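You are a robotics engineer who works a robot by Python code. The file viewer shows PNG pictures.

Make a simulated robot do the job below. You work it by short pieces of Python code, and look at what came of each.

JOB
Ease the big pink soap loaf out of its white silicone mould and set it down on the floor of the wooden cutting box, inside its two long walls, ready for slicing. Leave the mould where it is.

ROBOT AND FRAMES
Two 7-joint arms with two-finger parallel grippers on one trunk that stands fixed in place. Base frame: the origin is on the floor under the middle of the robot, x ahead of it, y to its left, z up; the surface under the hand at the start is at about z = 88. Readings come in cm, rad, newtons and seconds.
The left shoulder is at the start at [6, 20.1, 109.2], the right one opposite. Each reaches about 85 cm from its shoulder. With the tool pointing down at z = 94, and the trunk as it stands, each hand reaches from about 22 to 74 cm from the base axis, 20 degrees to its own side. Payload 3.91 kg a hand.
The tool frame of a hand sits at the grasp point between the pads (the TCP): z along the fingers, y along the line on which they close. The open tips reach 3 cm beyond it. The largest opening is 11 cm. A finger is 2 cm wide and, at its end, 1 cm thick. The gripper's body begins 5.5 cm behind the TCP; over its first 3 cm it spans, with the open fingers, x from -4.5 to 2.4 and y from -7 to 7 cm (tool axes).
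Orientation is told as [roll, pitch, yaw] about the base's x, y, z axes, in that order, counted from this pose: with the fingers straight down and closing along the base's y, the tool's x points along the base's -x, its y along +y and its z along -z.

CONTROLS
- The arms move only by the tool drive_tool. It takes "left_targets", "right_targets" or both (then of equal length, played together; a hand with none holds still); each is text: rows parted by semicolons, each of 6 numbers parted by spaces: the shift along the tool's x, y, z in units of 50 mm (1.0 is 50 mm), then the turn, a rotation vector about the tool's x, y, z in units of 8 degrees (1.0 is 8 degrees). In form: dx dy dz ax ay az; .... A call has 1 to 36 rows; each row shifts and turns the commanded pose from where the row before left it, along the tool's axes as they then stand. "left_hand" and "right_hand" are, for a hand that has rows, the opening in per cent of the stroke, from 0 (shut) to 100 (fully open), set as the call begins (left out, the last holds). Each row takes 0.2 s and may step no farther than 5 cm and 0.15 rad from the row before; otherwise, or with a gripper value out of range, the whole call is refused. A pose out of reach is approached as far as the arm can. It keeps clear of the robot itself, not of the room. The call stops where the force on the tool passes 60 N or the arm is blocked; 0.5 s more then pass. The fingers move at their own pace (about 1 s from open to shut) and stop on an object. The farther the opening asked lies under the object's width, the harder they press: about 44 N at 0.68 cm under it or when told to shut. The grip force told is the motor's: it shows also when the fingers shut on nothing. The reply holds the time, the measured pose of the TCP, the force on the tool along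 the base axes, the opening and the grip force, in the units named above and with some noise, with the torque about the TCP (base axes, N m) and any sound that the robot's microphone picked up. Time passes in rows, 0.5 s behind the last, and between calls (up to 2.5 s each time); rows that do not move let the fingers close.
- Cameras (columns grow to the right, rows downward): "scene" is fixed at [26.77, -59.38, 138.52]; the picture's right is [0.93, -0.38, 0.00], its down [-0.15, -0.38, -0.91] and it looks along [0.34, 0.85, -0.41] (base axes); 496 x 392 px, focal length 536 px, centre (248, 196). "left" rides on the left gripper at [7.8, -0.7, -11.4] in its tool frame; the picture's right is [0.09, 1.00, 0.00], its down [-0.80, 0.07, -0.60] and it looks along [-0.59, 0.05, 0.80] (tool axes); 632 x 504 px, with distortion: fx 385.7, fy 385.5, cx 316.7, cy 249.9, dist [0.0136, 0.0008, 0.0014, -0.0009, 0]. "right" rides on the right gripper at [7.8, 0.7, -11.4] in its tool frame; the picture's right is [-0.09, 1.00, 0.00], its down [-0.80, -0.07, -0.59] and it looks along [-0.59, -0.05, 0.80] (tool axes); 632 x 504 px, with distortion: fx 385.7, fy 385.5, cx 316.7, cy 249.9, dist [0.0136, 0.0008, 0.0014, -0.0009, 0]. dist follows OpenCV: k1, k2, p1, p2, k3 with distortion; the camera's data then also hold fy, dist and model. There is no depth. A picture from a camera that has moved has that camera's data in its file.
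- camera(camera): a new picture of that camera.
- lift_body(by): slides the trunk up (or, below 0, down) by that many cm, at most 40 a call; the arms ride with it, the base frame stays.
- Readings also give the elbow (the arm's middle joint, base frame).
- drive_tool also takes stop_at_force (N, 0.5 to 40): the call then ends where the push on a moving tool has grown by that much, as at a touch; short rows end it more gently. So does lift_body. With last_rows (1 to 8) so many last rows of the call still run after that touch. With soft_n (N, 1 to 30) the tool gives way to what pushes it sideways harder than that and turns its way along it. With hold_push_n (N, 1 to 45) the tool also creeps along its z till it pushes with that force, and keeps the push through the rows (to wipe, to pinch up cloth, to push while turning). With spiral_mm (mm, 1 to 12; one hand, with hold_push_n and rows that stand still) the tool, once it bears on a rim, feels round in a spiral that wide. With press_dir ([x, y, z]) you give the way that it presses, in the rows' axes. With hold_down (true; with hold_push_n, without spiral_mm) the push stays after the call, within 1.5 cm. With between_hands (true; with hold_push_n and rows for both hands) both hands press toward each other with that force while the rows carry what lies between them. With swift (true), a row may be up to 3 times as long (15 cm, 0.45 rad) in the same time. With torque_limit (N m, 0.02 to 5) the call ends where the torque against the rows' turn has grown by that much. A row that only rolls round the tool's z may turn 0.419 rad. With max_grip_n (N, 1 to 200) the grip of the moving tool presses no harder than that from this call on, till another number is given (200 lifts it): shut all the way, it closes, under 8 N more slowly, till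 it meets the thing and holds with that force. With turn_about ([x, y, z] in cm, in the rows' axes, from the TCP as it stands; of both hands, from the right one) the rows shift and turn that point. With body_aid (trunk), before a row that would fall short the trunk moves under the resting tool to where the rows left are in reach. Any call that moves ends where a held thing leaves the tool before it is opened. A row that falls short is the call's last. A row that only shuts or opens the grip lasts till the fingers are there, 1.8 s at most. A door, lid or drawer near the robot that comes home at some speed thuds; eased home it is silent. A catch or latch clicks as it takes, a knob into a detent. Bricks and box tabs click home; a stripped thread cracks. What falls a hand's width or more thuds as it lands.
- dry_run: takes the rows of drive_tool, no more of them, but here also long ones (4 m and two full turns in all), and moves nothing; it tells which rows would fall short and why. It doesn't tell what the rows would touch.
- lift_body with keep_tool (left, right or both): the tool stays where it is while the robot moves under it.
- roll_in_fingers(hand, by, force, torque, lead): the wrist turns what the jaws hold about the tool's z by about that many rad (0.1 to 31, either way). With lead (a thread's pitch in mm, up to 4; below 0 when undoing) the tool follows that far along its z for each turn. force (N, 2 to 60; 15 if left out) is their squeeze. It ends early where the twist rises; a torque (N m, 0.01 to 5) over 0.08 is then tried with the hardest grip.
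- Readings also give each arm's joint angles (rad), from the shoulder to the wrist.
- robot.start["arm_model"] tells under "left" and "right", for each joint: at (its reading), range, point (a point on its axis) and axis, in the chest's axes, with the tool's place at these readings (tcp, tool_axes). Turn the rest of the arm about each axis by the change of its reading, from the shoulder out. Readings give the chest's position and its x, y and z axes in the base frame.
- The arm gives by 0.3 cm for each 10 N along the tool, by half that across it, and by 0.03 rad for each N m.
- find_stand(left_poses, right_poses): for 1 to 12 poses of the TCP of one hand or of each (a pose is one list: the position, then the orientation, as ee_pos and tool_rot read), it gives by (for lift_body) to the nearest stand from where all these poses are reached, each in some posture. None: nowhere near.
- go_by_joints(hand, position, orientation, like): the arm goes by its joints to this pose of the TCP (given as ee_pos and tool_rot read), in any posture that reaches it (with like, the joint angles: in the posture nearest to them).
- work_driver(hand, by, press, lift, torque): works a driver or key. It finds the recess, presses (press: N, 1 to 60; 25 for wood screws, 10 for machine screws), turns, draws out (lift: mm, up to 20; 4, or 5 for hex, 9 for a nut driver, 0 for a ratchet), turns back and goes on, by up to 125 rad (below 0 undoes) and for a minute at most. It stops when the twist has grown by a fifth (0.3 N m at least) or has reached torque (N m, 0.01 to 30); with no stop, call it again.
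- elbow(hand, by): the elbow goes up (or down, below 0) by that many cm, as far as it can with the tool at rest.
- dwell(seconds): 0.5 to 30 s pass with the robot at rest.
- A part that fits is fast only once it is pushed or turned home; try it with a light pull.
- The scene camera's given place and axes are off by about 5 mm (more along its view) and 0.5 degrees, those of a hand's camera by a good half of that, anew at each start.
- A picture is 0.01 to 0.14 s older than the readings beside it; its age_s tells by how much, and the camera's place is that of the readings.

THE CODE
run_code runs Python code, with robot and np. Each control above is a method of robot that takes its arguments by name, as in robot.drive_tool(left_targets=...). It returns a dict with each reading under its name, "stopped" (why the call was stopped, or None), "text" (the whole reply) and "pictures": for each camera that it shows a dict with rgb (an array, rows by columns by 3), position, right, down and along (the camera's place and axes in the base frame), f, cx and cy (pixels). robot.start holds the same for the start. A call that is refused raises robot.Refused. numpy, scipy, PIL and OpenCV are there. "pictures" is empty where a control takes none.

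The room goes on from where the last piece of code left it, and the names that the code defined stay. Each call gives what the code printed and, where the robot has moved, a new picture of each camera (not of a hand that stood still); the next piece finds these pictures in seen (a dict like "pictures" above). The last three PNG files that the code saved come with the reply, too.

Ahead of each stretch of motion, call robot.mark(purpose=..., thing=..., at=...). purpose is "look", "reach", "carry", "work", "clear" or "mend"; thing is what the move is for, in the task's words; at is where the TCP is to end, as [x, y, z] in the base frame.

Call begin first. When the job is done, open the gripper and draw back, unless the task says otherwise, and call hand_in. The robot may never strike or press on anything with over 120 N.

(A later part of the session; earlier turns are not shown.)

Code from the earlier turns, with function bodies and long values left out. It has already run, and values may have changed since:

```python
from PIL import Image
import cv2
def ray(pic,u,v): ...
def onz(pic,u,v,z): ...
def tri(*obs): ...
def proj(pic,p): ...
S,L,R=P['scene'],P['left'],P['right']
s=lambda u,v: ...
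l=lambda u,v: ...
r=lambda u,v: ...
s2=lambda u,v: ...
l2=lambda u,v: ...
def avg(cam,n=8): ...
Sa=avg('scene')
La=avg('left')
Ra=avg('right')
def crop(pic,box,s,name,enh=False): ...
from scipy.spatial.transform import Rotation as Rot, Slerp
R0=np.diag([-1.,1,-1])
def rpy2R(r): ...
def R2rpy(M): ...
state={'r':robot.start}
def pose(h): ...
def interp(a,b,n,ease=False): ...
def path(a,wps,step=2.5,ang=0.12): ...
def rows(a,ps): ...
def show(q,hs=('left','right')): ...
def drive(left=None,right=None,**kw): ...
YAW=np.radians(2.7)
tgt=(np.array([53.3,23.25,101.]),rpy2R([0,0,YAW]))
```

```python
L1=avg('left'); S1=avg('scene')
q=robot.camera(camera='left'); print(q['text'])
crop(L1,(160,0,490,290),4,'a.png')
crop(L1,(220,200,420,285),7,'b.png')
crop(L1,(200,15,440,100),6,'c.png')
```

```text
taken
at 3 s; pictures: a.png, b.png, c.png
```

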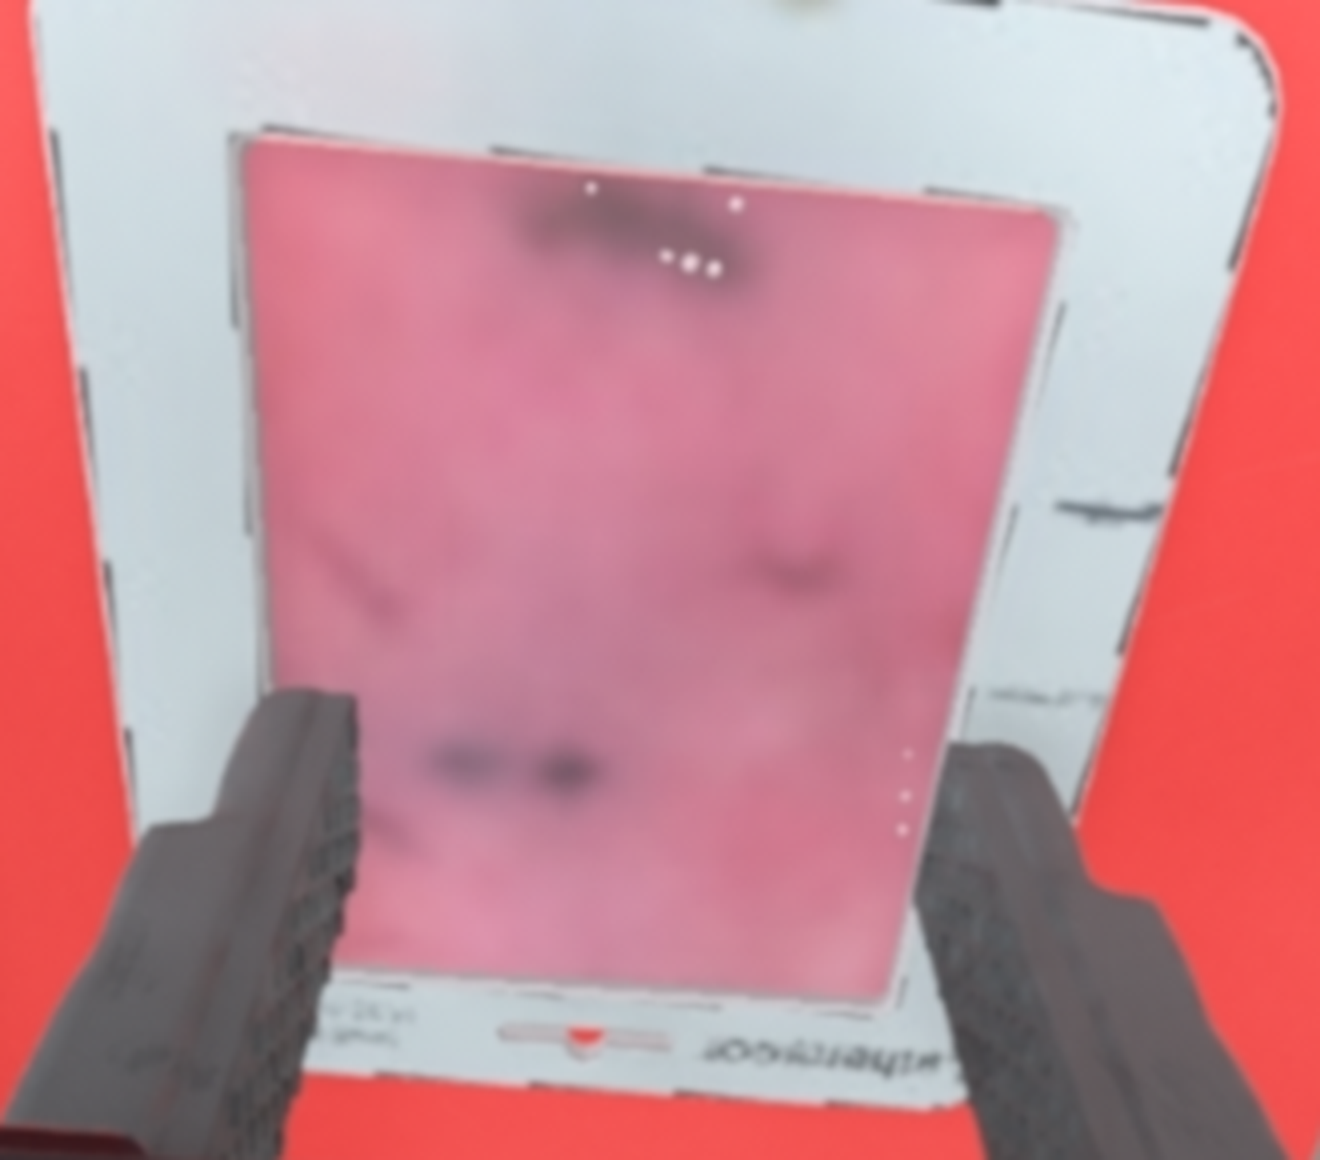

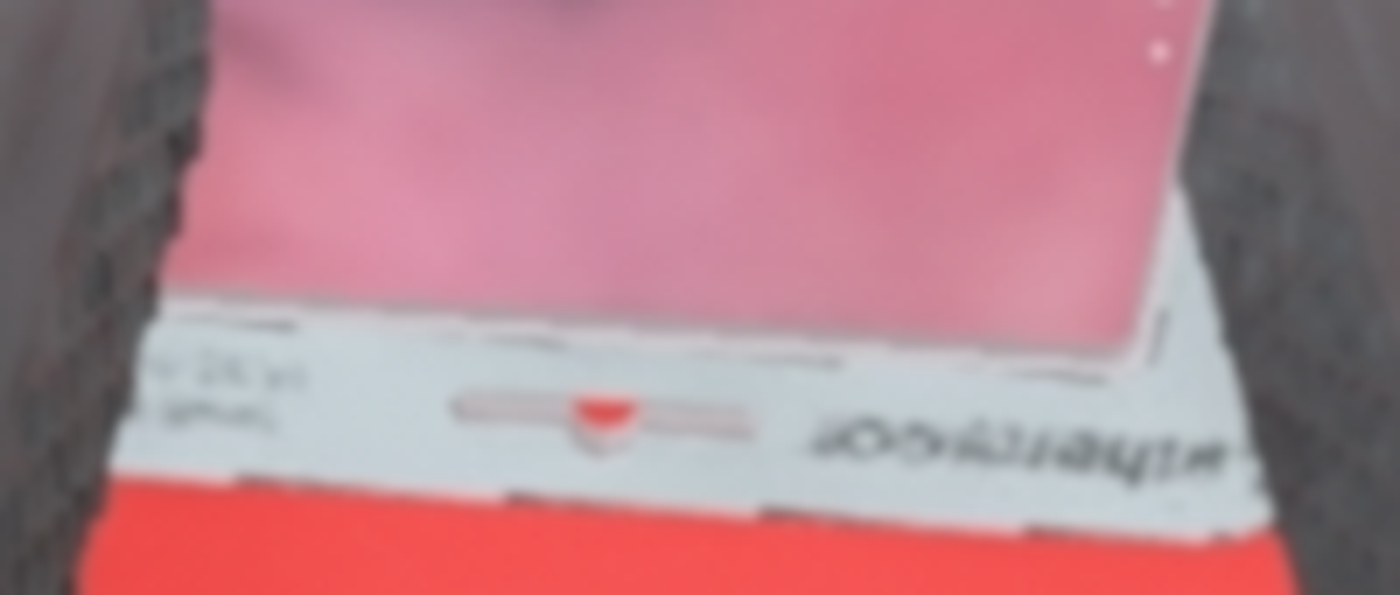

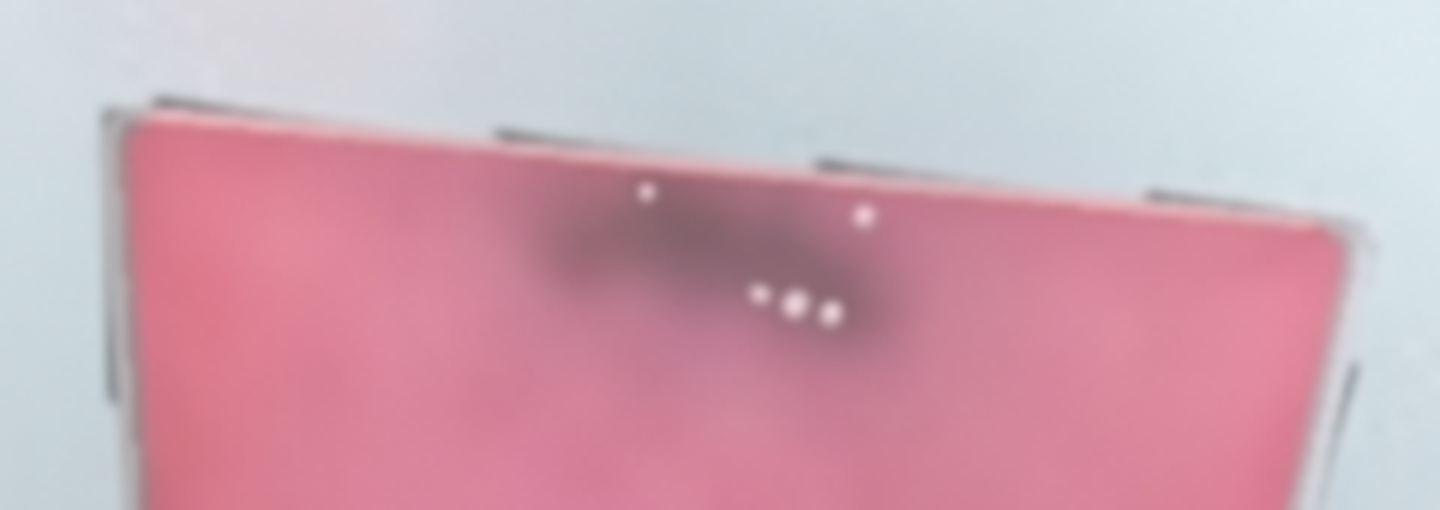

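```python
l1=lambda u,v:(L1,160+u/4-.5,0+v/4-.5)
la=lambda u,v:(La,200+u/7-.5,85+v/7-.5)
print('dot',tri(l1(736,204),la(643,258)))
print('dots',tri(l1(691,263),la(611,303)))
print('dot',tri(l1(905,796),la(860,743)),tri(l1(902,829),la(860,775)))
print('spot',tri(l1(566,772),la(545,733)))
print('tick',tri(l1(1057,507),la(946,486)))
print('hole',tri(l1(584,1032),la(589,988)))
for z in (94.3,94.5):
  c=[onz(*l1(*p),z) for p in [(243,138),(1062,212),(888,1000),(335,965)]]
  print(z,np.round(c,2),np.linalg.norm(c[0]-c[1]),np.linalg.norm(c[1]-c[2]))
for z in (94.7,):
  c=[onz(*l1(*p),z) for p in [(230,130),(1078,208),(895,1020),(335,985),(50,130),(132,850),(1240,265),(1082,815),(1000,0),(1200,12),(310,1075),(900,1110)]]
  print(z,np.round(c,2))
```

```text
dot (array([48.45, 23.79, 93.39]), [0.01, 0.01])
dots (array([49.13, 23.39, 93.32]), [0.01, 0.01])
dot (array([55.31, 27.36, 93.7 ]), [0.05, 0.05]) (array([55.74, 27.39, 93.87]), [0.04, 0.04])
spot (array([55.61, 22.68, 93.6 ]), [0.05, 0.05])
tick (array([51.08, 28.16, 93.95]), [0.03, 0.03])
hole (array([59.95, 23.46, 93.75]), [0.06, 0.06])
94.3 [[48.4  18.55 94.3 ]
 [47.94 27.17 94.3 ]
 [58.41 27.76 94.3 ]
 [58.85 19.68 94.3 ]] 8.640757199202026 10.48120940524948
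94.5 [[48.37 18.59 94.5 ]
 [47.91 27.12 94.5 ]
 [58.26 27.7  94.5 ]
 [58.7  19.71 94.5 ]] 8.54606396962173 10.36634683642482
94.7 [[48.28 18.5  94.7 ]
 [47.83 27.22 94.7 ]
 [58.46 27.82 94.7 ]
 [58.91 19.75 94.7 ]
 [48.53 16.7  94.7 ]
 [57.01 17.01 94.7 ]
 [48.13 29.09 94.7 ]
 [54.81 29.47 94.7 ]
 [46.18 25.92 94.7 ]
 [46.02 27.87 94.7 ]
 [60.62 19.41 94.7 ]
 [60.13 28.3  94.7 ]]
at 3 s; pictures: none, as the robot has not moved
```

```python
Rd=rpy2R([0,0,YAW])
robot.mark(purpose='reach',thing='white silicone mould',at=[53.5,23.25,96.6])
a=pose('left')
ps=path(a,[([53.5,23.25,98.2],Rd)],step=1.0)
ps+=path(ps[-1],[([53.5,23.25,95.9],Rd)],step=0.2)
q=drive(left=ps,stop_at_force=3)
```

```text
t 5.6 stopped stopped in row 9 (left hand): the force on the tool changed by as much as was asked; the commanded pose now lies on the row's line, as far along as the tool got
left ee_pos=[53.45, 23.22, 97.55] tool_rot=[0.0, 0.002, 0.052] contact_force=[0.2, 0.4, 0.7] torque=[-0.01, 0.01, 0.0] width=6.04 gripper_force=0.2 joint angles=[-0.049, 0.675, -0.066, 1.471, -0.363, 1.026, 0.244] elbow=[27.09, 28.34, 134.45]
   left joints allow a turn about the tool's z of [3.665, -3.665]
   stopped in row 9 (left hand) the force on the tool changed by as much as was asked; the commanded pose now lies on the row's line, as far along as the tool got
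at 6 s; pictures: scene, left
```

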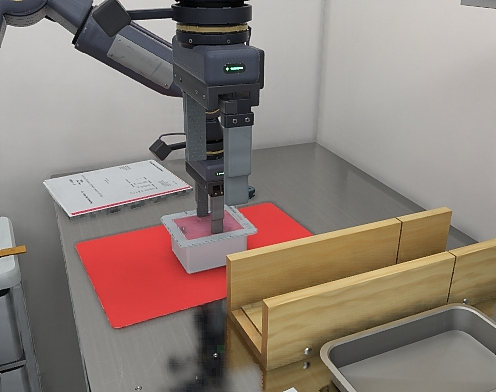

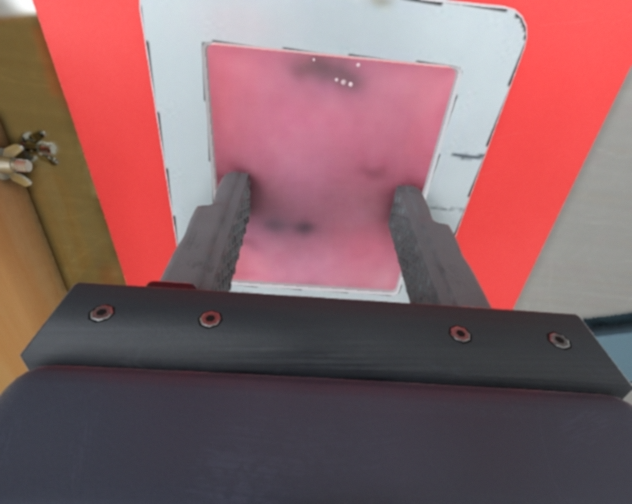

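```python
L2=avg('left'); S2=avg('scene')
print(L1['position'],L2['position'],L1['along'],L2['along'],L1['right'],L2['right'])
crop(L2,(130,0,540,310),3,'a.png')
crop(S2,(155,180,265,280),10,'b.png')
```

```text
[ 45.53  22.2  112.55] [ 45.67  22.06 108.85] [ 0.5903  0.0784 -0.8034] [ 0.5873  0.0816 -0.8053] [-1.319e-01  9.912e-01 -2.000e-04] [-1.373e-01  9.905e-01  3.000e-04]
at 6 s; pictures: a.png, b.png
```

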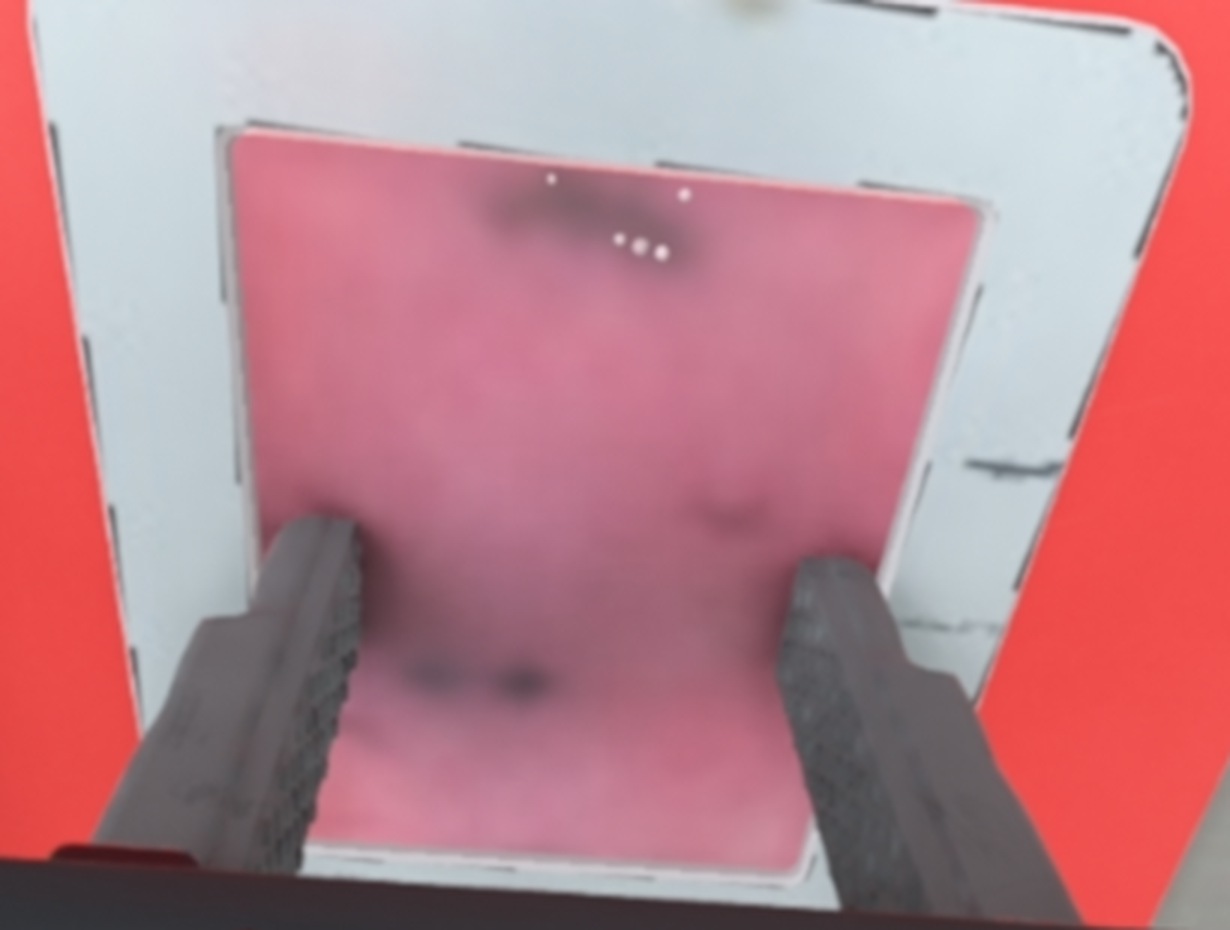

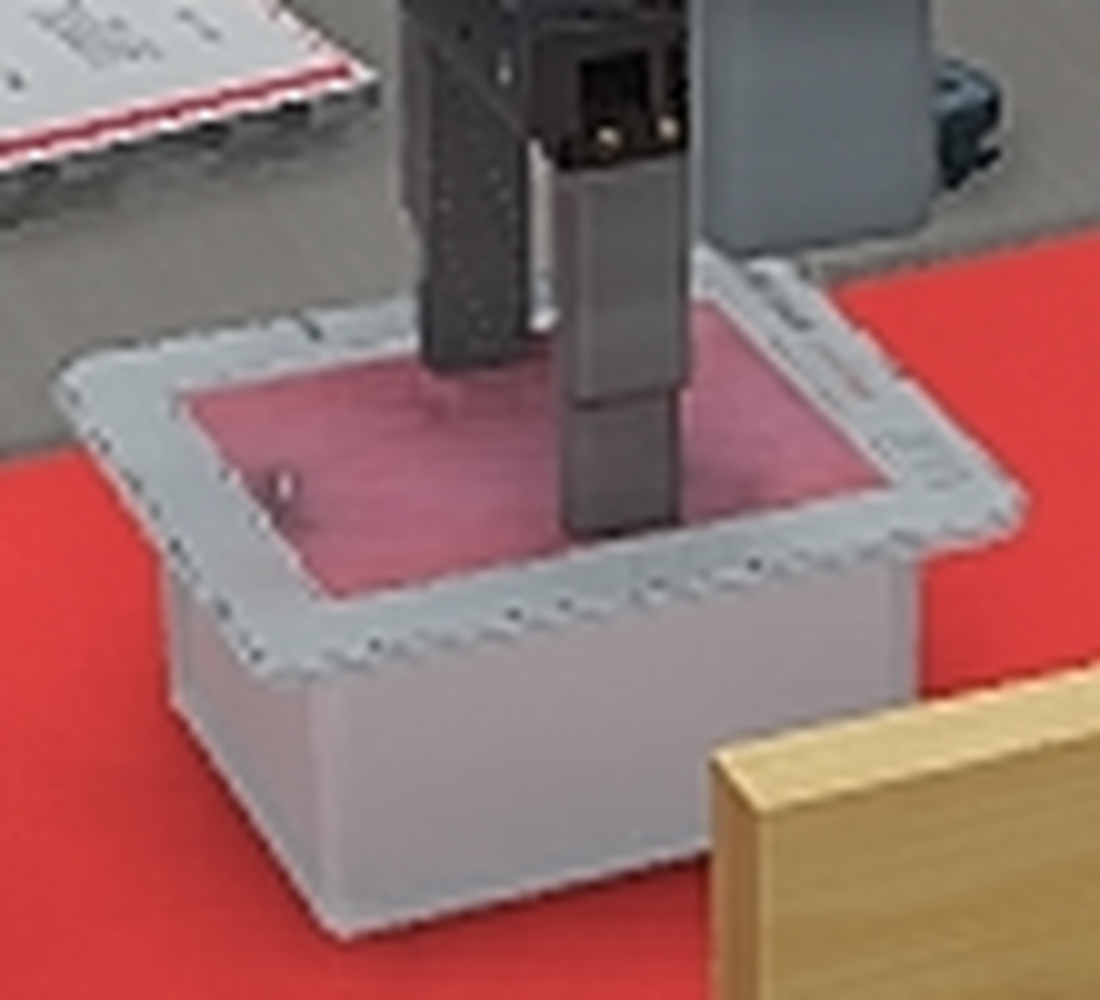

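```python
def avg(cam,n=8):
    ps=[robot.camera(camera=cam)['pictures'][cam] for i in range(n)]
    p=dict(ps[-1]); p['rgb']=np.clip(np.mean([x['rgb'].astype(float) for x in ps],0),0,255).astype(np.uint8)
    for k in('position','right','down','along'): p[k]=np.mean([x[k] for x in ps],0)
    p['sd']=np.std([x['position'] for x in ps],0)
    return p
L2=avg('left'); print(L2['position'],L2['sd'])
l3=lambda u,v:(L2,130+u/3-.5,0+v/3-.5)
print('dot',tri(l3(685,194),la(643,258)),tri(l3(685,194),l1(736,204)))
print('dots',tri(l3(640,246),la(611,303)))
print('spot',tri(l3(522,682),la(545,733)),tri(l3(522,682),l1(566,772)))
print('tick',tri(l3(966,464),la(946,486)),tri(l3(966,464),l1(1057,507)))
print('corner',tri(l3(228,132),l1(243,138),la(240,236)),tri(l3(985,203),l1(1062,212),la(912,262)),tri(l3(798,872),l1(888,1000),la(870,945)))
for z in (93.8,94.2,94.55):
  c=[onz(*l3(*p),z) for p in [(228,132),(985,203),(798,872),(305,840)]]
  print(z,np.round(c,2),np.linalg.norm(c[0]-c[1]),np.linalg.norm(c[1]-c[2]))
p,M=pose('left')
for y in(-4.02,-3.02,3.02,4.02):
    print([((proj(L2,p+M@[x,y,3])+.5-[130,0])*3).round() for x in(1,-1)])
```

```text
[ 45.67  22.06 108.85] [7.10542736e-15 0.00000000e+00 1.42108547e-14]
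dot (array([48.17, 23.83, 94.3 ]), [0.02, 0.02]) (array([48.04, 23.65, 95.63]), [0.09, 0.09])
dots (array([48.81, 23.43, 94.24]), [0.01, 0.01])
spot (array([55.21, 22.75, 94.17]), [0.04, 0.04]) (array([56.04, 22.77, 92.87]), [0.08, 0.08])
tick (array([50.83, 28.1 , 94.48]), [0.01, 0.01]) (array([50.82, 27.98, 94.67]), [0.08, 0.08])
corner (array([48.38, 18.56, 94.09]), [0.09, 0.07, 0.02]) (array([47.9 , 27.29, 94.19]), [0.09, 0.1, 0.04]) (array([58.44, 27.83, 94.18]), [0.09, 0.07, 0.03])
93.8 [[48.37 18.55 93.8 ]
 [47.88 27.48 93.8 ]
 [58.68 28.04 93.8 ]
 [59.11 19.5  93.8 ]] 8.940365025821741 10.806596231845752
94.2 [[48.29 18.65 94.2 ]
 [47.83 27.34 94.2 ]
 [58.33 27.88 94.2 ]
 [58.76 19.57 94.2 ]] 8.702747350716841 10.519377727344862
94.55 [[48.23 18.73 94.55]
 [47.77 27.21 94.55]
 [58.03 27.74 94.55]
 [58.44 19.63 94.55]] 8.494831885000064 10.268061535906595
[array([272., 508.]), array([281., 638.])]
[array([348., 514.]), array([351., 643.])]
[array([795., 550.]), array([767., 673.])]
[array([867., 555.]), array([834., 678.])]
at 6 s; pictures: none, as the robot has not moved
```

```python
robot.mark(purpose='work',thing='white silicone mould',at=[53.45,23.22,97.4])
a=pose('left')
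q=drive(left=[a]*4,hold_push_n=3)
a=pose('left')
q=drive(left=[a]*4,left_hand=69)
```

```text
t 6.5 stopped None
left ee_pos=[53.49, 23.21, 97.53] tool_rot=[0.0, 0.0, 0.052] contact_force=[0.3, 0.0, 5.1] torque=[-0.09, 0.08, 0.01] width=6.04 gripper_force=0.0 joint angles=[-0.049, 0.677, -0.066, 1.47, -0.363, 1.023, 0.244] elbow=[27.02, 27.97, 134.21]
   left_mean force [0.45, 0.37, 3.01]
   right_mean force [0.36, 0.08, 0.21]
   left joints allow a turn about the tool's z of [3.665, -3.665]
t 8.3 stopped None
left ee_pos=[53.5, 23.22, 97.56] tool_rot=[-0.001, 0.003, 0.052] contact_force=[-0.1, 0.5, 0.9] torque=[-0.12, -0.01, 0.02] width=7.54 gripper_force=0.1 joint angles=[-0.047, 0.677, -0.065, 1.468, -0.361, 1.028, 0.241] elbow=[27.02, 27.97, 134.21]
   left_mean force [-0.07, -0.31, 0.77]
   right_mean force [0.12, 0.05, -0.07]
   left joints allow a turn about the tool's z of [3.665, -3.665]
at 8 s; pictures: scene, left
```

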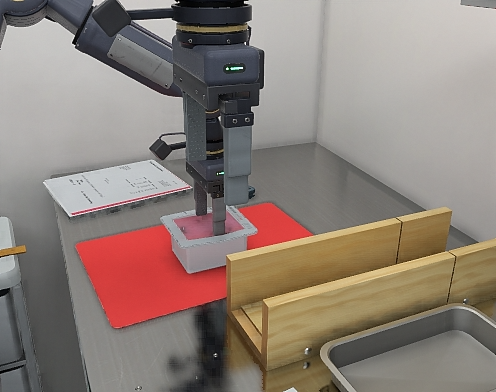

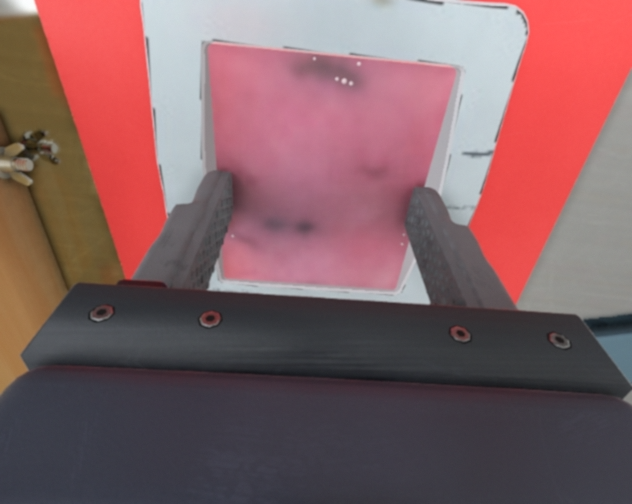

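```python
L3=avg('left'); S3=avg('scene')
crop(L3,(130,0,540,310),3,'a.png')
crop(S3,(155,180,265,280),10,'b.png')
R3=avg('right')
a_=np.hstack([Ra['rgb'][70:230,560:632],R3['rgb'][70:230,560:632]])
Image.fromarray(a_).resize((144*7,160*7),Image.LANCZOS).save('c.png')
```

```text
at 8 s; pictures: a.png, b.png, c.png
```

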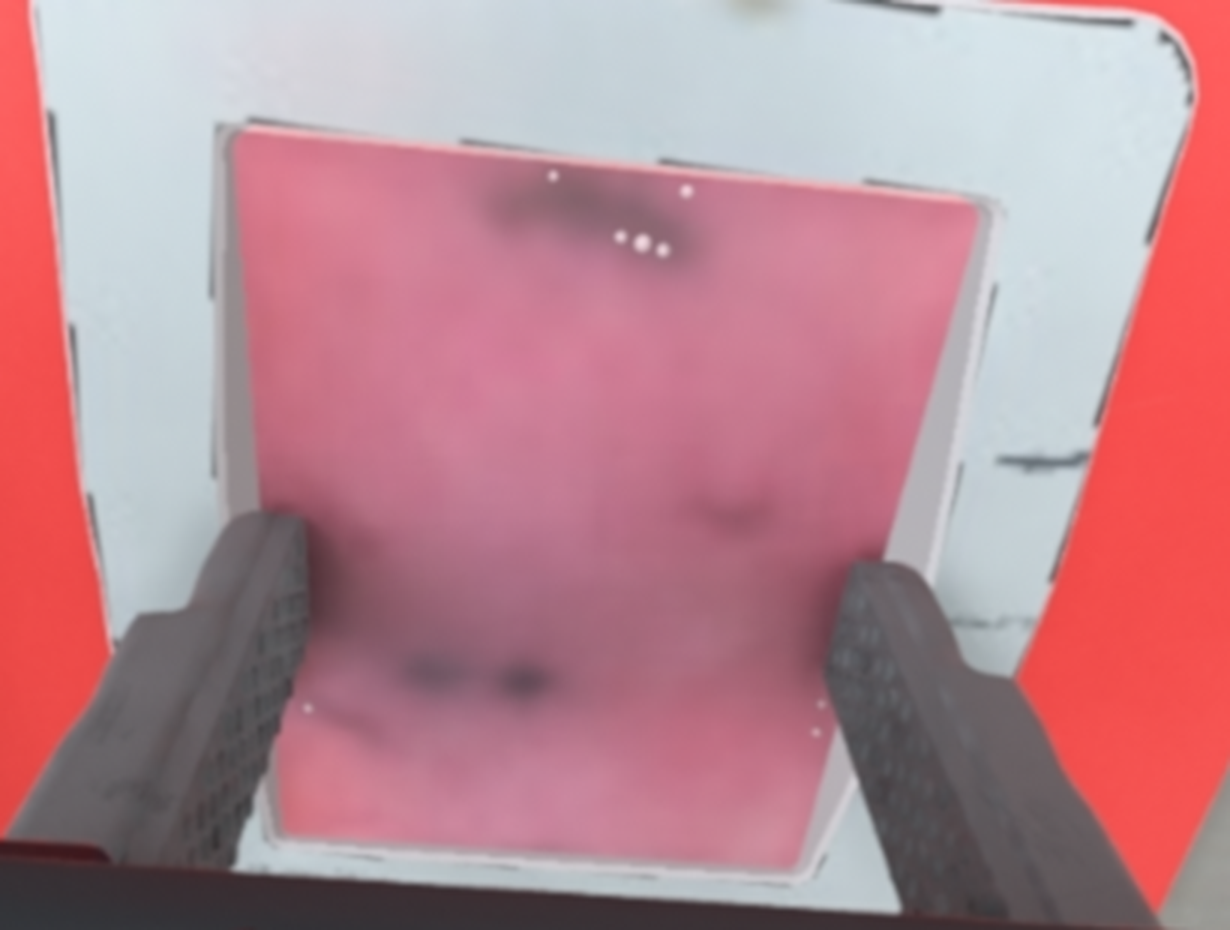

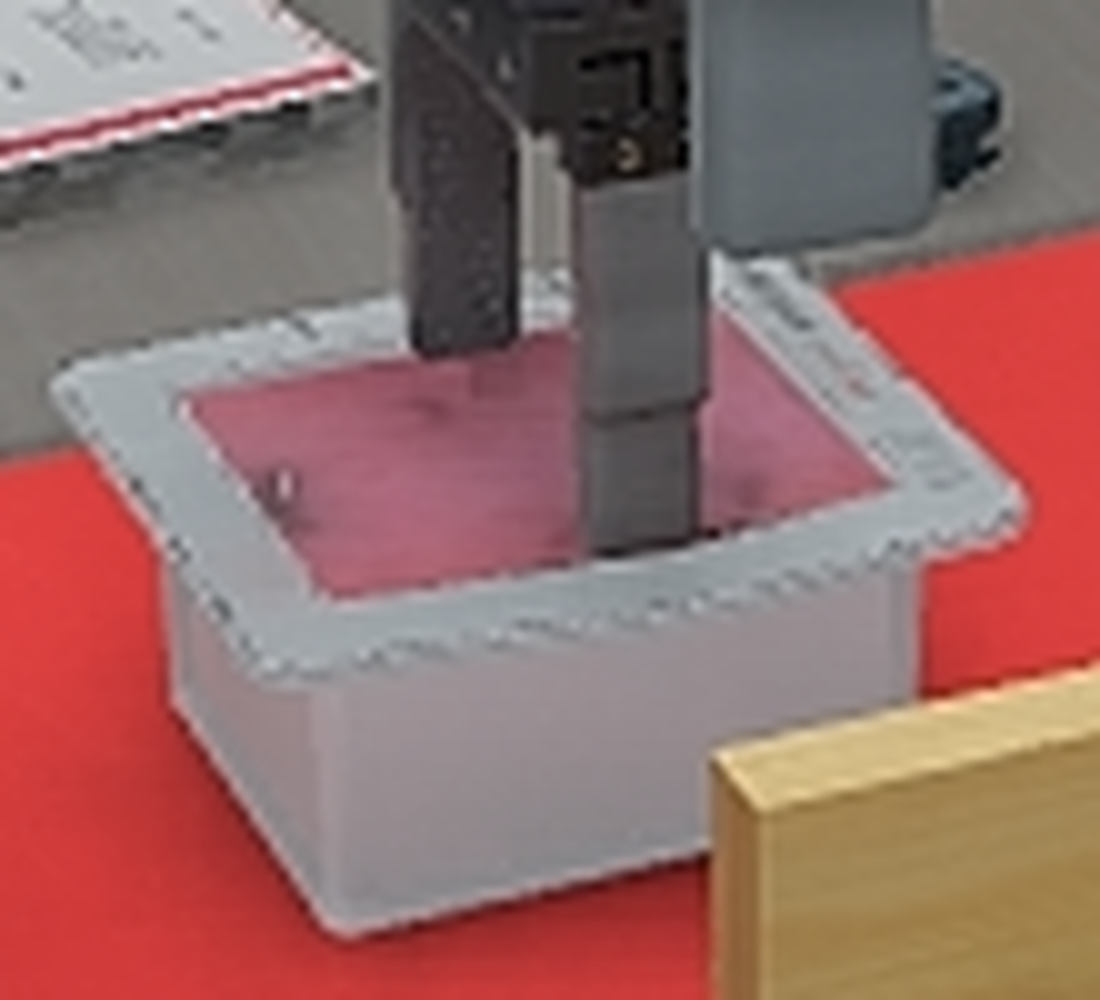

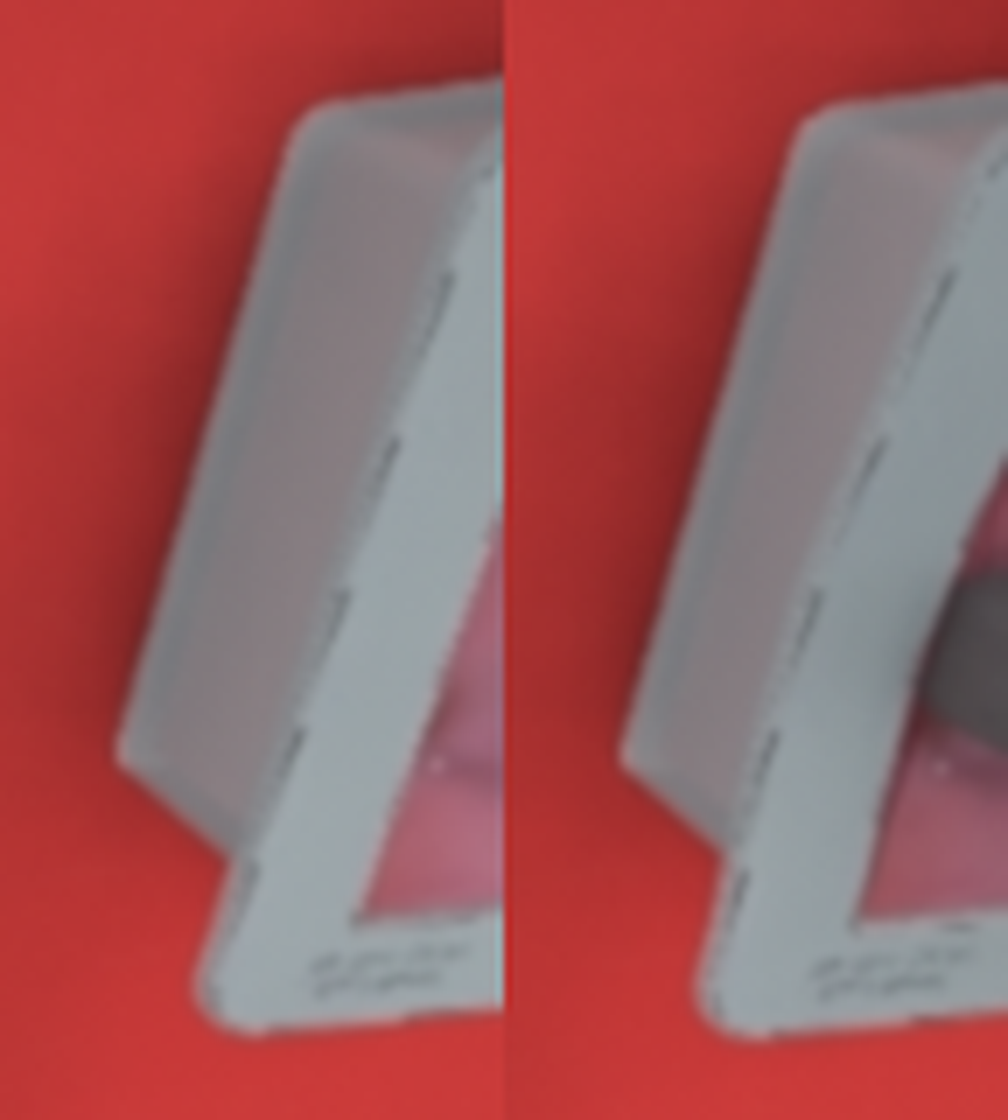

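```python
a=pose('left')
q=drive(left=[a]*4,left_hand=84)
print(q['text'])
L4=avg('left',4); crop(L4,(110,0,560,310),3,'a.png')
```

```text
t 9.7 stopped None
left ee_pos=[53.46, 23.2, 97.48] tool_rot=[-0.003, 0.005, 0.053] contact_force=[0.0, -1.1, 1.3] torque=[-0.04, -0.05, -0.01] width=9.14 gripper_force=0.0 joint angles=[-0.045, 0.677, -0.065, 1.466, -0.36, 1.028, 0.239] elbow=[27.1, 28.52, 134.35]
   left_mean force [-0.12, -0.65, 1.8]
   right_mean force [0.11, 0.04, 0.08]
   left joints allow a turn about the tool's z of [3.665, -3.665]
t: 9.7
left_ee_pos: [53.46, 23.2, 97.48]
left_tool_rot: [-0.003, 0.005, 0.053]
left_contact_force: [0.0, -1.1, 1.3]
left_mean force: [-0.12, -0.65, 1.8]
left_torque: [-0.04, -0.05, -0.01]
left_width: 9.14
left_gripper_force: 0.0
left_joint angles: [-0.045, 0.677, -0.065, 1.466, -0.36, 1.028, 0.239]
left_elbow: [27.1, 28.52, 134.35]
right_ee_pos: [42.87, -12.39, 121.4]
right_tool_rot: [0.001, 0.002, -0.002]
right_contact_force: [-0.2, 0.3, -0.2]
right_mean force: [0.11, 0.04, 0.08]
right_torque: [0.0, -0.01, 0.0]
right_width: 11.0
right_gripper_force: 0.1
right_joint angles: [-0.269, 0.311, 0.267, 1.401, -0.38, 1.623, 0.546]
right_elbow: [15.86, -28.44, 140.25]
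left joints allow a turn about the tool's z of: [3.665, -3.665]
trunk travel left (down, up): [-53.6, 5.4]
chest position: [0.22, 0.07, 109.13]
chest axes: [[1.0, 0.0, -0.0019], [0.0, 1.0, -0.0001], [0.0019, 0.0001, 1.0]]
at 10 s; pictures: scene, left, a.png
```

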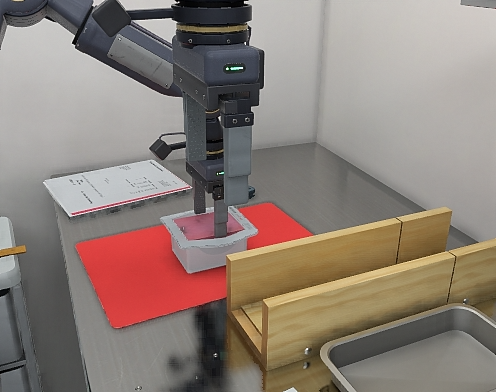

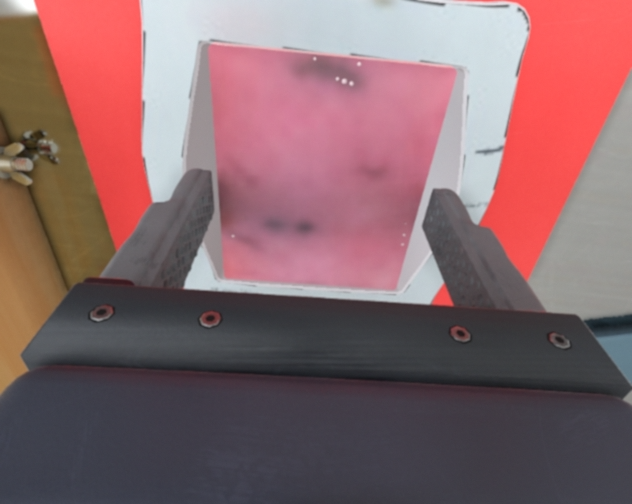

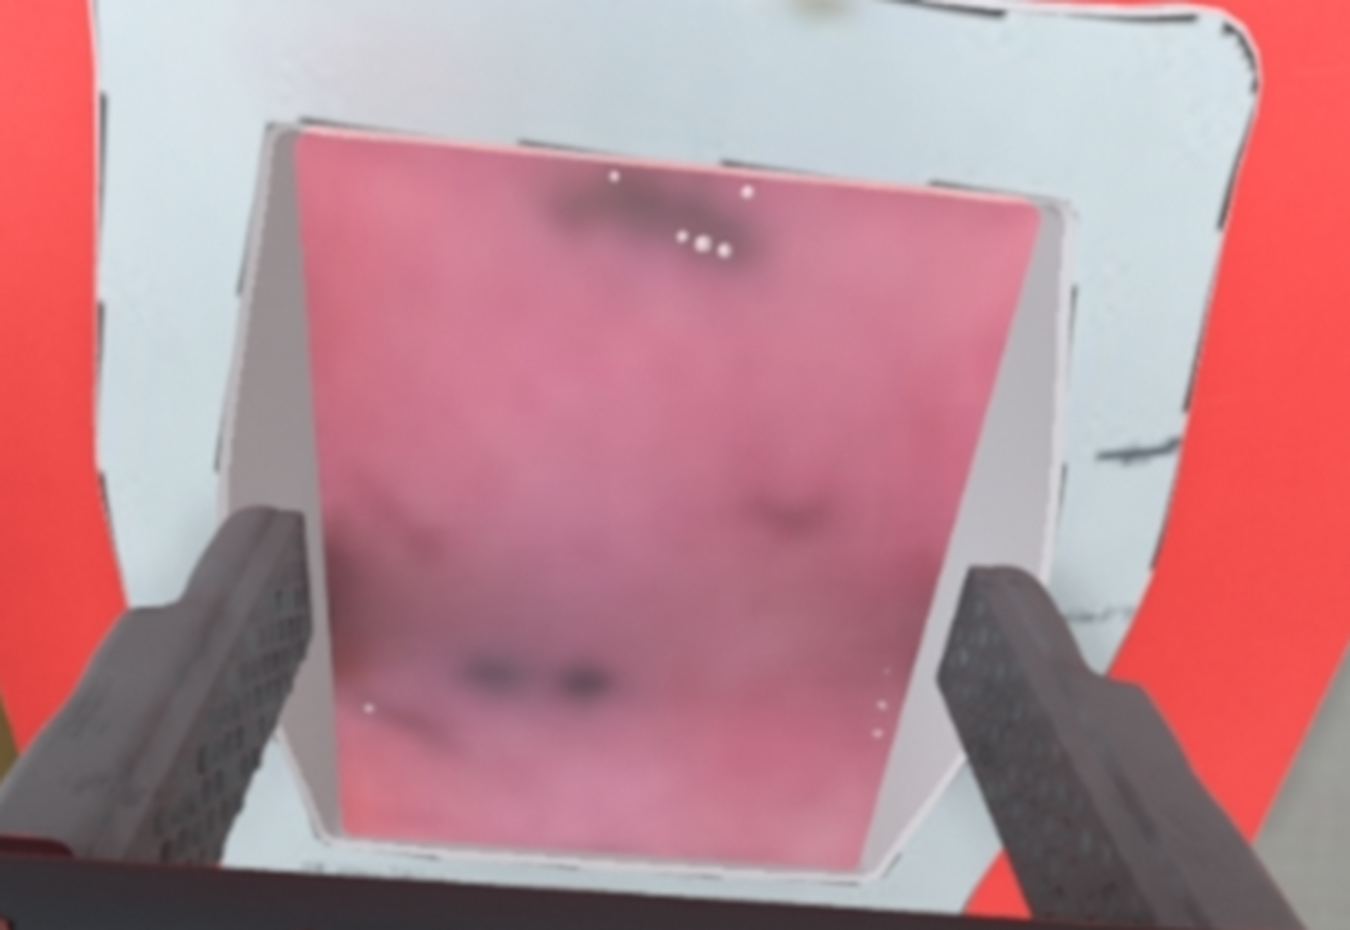

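```python
a=pose('left')
q=drive(left=interp(a,(a[0]+[0,0,0.1],Rd),2),left_hand=66)
Rq=rpy2R([0,0,YAW-np.pi/2])
C=np.array([53.08,23.12])
robot.mark(purpose='reach',thing='white silicone mould',at=[*C,97.55])
a=pose('left')
ps=interp(a,(a[0]+[0,0,1.2],Rd),2)
ps+=interp(ps[-1],(np.array([*C,98.5]),Rq),8,True)
print(robot.dry_run(left_targets=rows(a,ps))['text'])
ps=interp(a,(a[0]+[0,0,1.2],Rd),2)
ps+=interp(ps[-1],(np.array([*C,98.4]),Rq),12)
q=drive(left=ps,left_hand=66)
```

```text
t 10.8 stopped None
left ee_pos=[53.59, 23.06, 97.59] tool_rot=[0.001, -0.007, 0.047] contact_force=[0.6, 0.3, 2.5] torque=[0.01, -0.02, 0.0] width=7.09 gripper_force=0.1 joint angles=[-0.051, 0.672, -0.066, 1.478, -0.367, 1.016, 0.241] elbow=[27.06, 28.12, 134.46]
   left joints allow a turn about the tool's z of [3.665, -3.665]
every row is in reach
t 14.1 stopped None
left ee_pos=[53.17, 23.28, 98.15] tool_rot=[-0.003, 0.004, -1.534] contact_force=[0.0, 0.3, -0.3] torque=[0.0, 0.0, 0.0] width=7.1 gripper_force=0.0 joint angles=[0.157, 0.668, 0.255, 1.484, -0.579, 1.101, -1.194] elbow=[26.69, 32.23, 133.26]
   left joints allow a turn about the tool's z of [2.094, -5.236]
at 14 s; pictures: scene, left
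```

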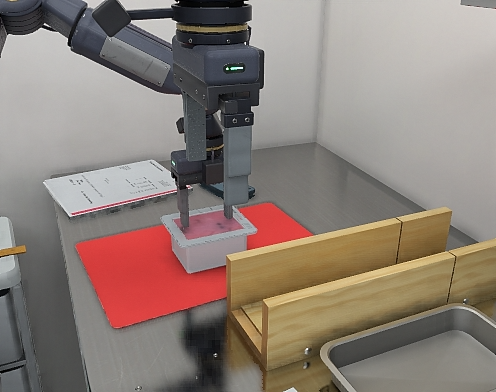

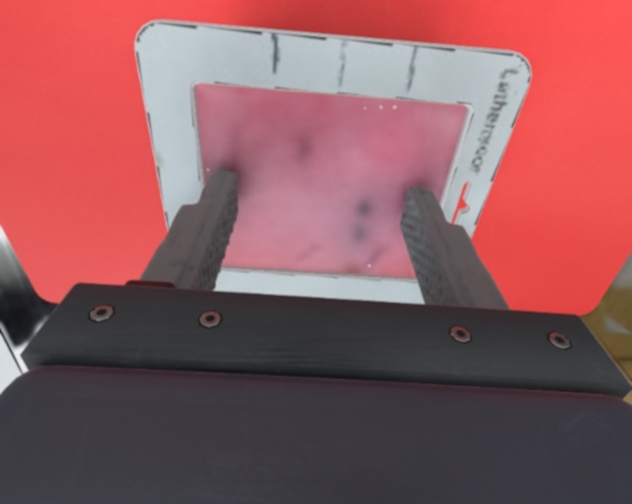

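```python
L5=avg('left',4); crop(L5,(120,0,550,310),3,'a.png')
def pinkmask(pic):
    im=pic['rgb'].astype(int); r_,g_,b_=im[...,0],im[...,1],im[...,2]
    return (r_-g_>35)&(b_-g_>8)
def soap_edges(pic,z,p,M):
    m=pinkmask(pic).astype(np.uint8)
    n,lab,st,_=cv2.connectedComponentsWithStats(m); k=1+np.argmax(st[1:,4])
    c=max(cv2.findContours((lab==k).astype(np.uint8),cv2.RETR_EXTERNAL,cv2.CHAIN_APPROX_NONE)[0],key=len)[:,0]
    w=np.array([onz(pic,u,v,z) for u,v in c])
    return cv2.minAreaRect(w[:,:2].astype(np.float32))
for z in(94.5,94.6): 
    print(z,soap_edges(L5,z,*pose('left')),soap_edges(L4,z,*pose('left')))
ex=np.array([np.cos(YAW),np.sin(YAW),0]);ey=np.array([-np.sin(YAW),np.cos(YAW),0]);ez=np.array([0,0,1.])
for el in(15,20,25,30):
    Rr=rpy2R([0,-np.radians(90-el),YAW])
    tip=np.array([*C,95.8])-1.5*ex
    tcp=tip-3*Rr[:,2]
    a=pose('right')
    pre=(tcp-6*ex+3*ez,Rr)
    print(el,tcp.round(1),robot.dry_run(right_targets=rows(a,path(a,[pre,(tcp,Rr)],step=3)))['text'])
```

```text
94.5 ((53.31355285644531, 22.865039825439453), (10.31074333190918, 8.578572273254395), 2.94222092628479) ((53.19929885864258, 23.115924835205078), (10.309235572814941, 8.522075653076172), 2.8985092639923096)
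94.6 ((53.30513000488281, 22.918115615844727), (10.242552757263184, 8.52183723449707), 2.942216634750366) ((53.14763259887695, 23.108020782470703), (10.237545013427734, 8.462813377380371), 2.8985071182250977)
15 [48.7 22.9 96.6] every row is in reach
20 [48.8 22.9 96.8] every row is in reach
25 [48.9 22.9 97.1] every row is in reach
30 [49.  22.9 97.3] every row is in reach
at 14 s; pictures: scene, a.png
```

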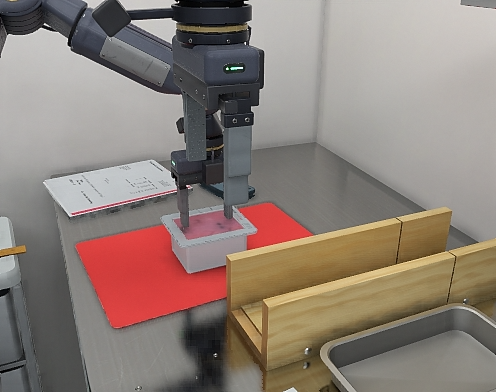

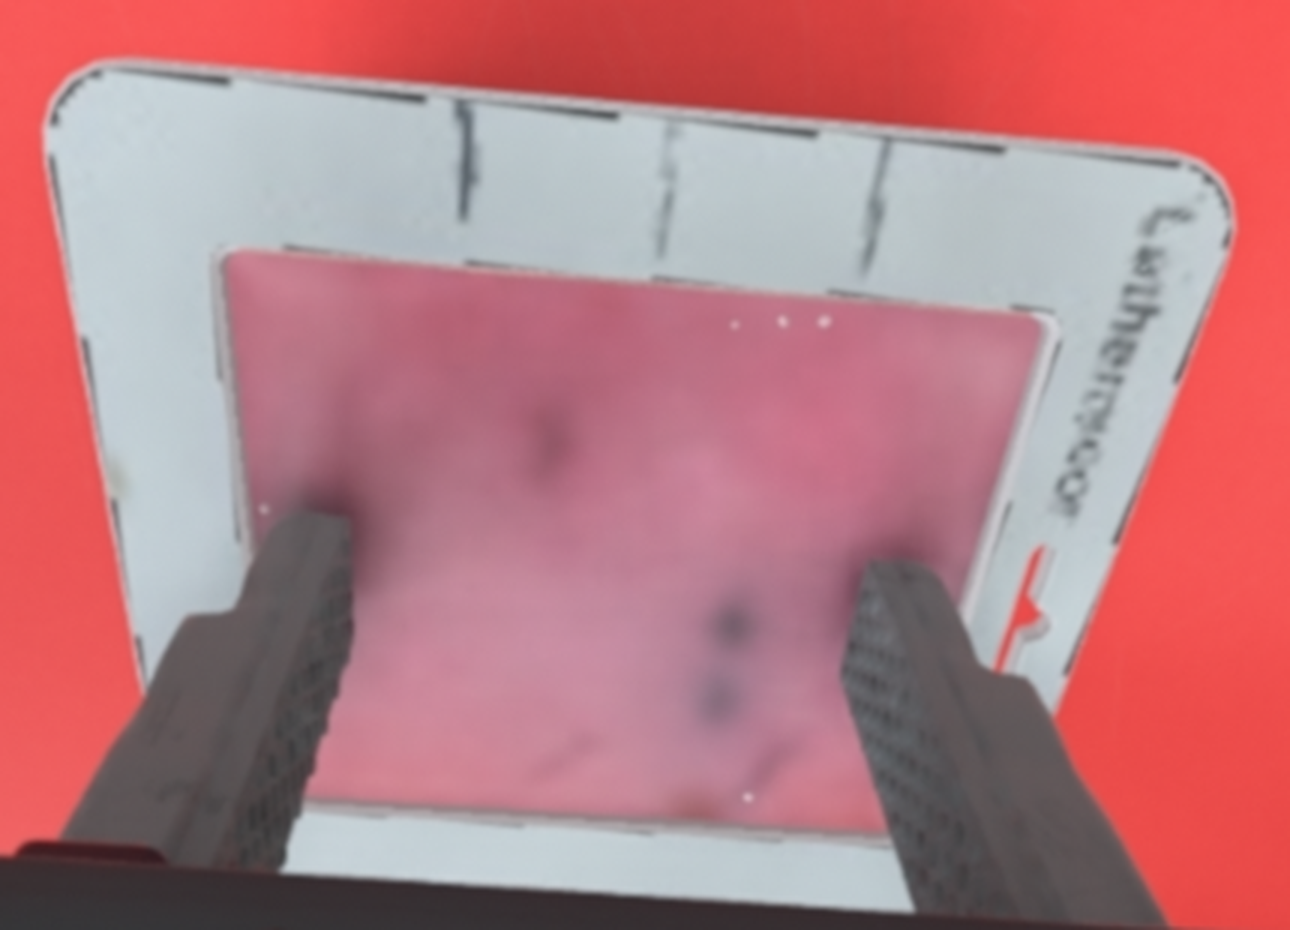

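```python
C=np.array([53.22,23.03])
Rq=rpy2R([0,0,np.radians(2.85)-np.pi/2])
robot.mark(purpose='work',thing='white silicone mould',at=[*C,97.5])
a=pose('left')
ps=interp(a,(np.array([*C,97.8]),Rq),2)
ps+=interp(ps[-1],(np.array([*C,97.3]),Rq),4)
q=drive(left=ps,stop_at_force=3)
if q['left_ee_pos'][2]<97.7:
    a=pose('left')
    q=drive(left=[a]*4,left_hand=100)
L6=avg('left',4); crop(L6,(80,0,600,310),3,'a.png')
```

```text
t 16.1 stopped stopped in row 6 (left hand): the force on the tool changed by as much as was asked; the commanded pose now lies on the row's line, as far along as the tool got
left ee_pos=[53.1, 22.98, 97.51] tool_rot=[-0.001, 0.0, -1.517] contact_force=[0.2, 0.7, 0.8] torque=[0.04, -0.01, 0.01] width=7.1 gripper_force=0.1 joint angles=[0.155, 0.677, 0.248, 1.492, -0.581, 1.079, -1.171] elbow=[26.88, 32.25, 132.78]
   left joints allow a turn about the tool's z of [2.094, -5.236]
   stopped in row 6 (left hand) the force on the tool changed by as much as was asked; the commanded pose now lies on the row's line, as far along as the tool got
t 17.4 stopped None
left ee_pos=[53.24, 23.11, 97.66] tool_rot=[-0.002, 0.002, -1.517] contact_force=[-0.4, 0.3, 2.3] torque=[0.02, 0.04, -0.03] width=10.93 gripper_force=0.1 joint angles=[0.152, 0.679, 0.248, 1.487, -0.581, 1.086, -1.171] elbow=[26.98, 32.35, 132.78]
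   left_mean force [0.02, 0.06, 1.28]
   right_mean force [-0.06, 0.04, 0.18]
   left joints allow a turn about the tool's z of [2.094, -5.236]
at 17 s; pictures: scene, left, a.png
```

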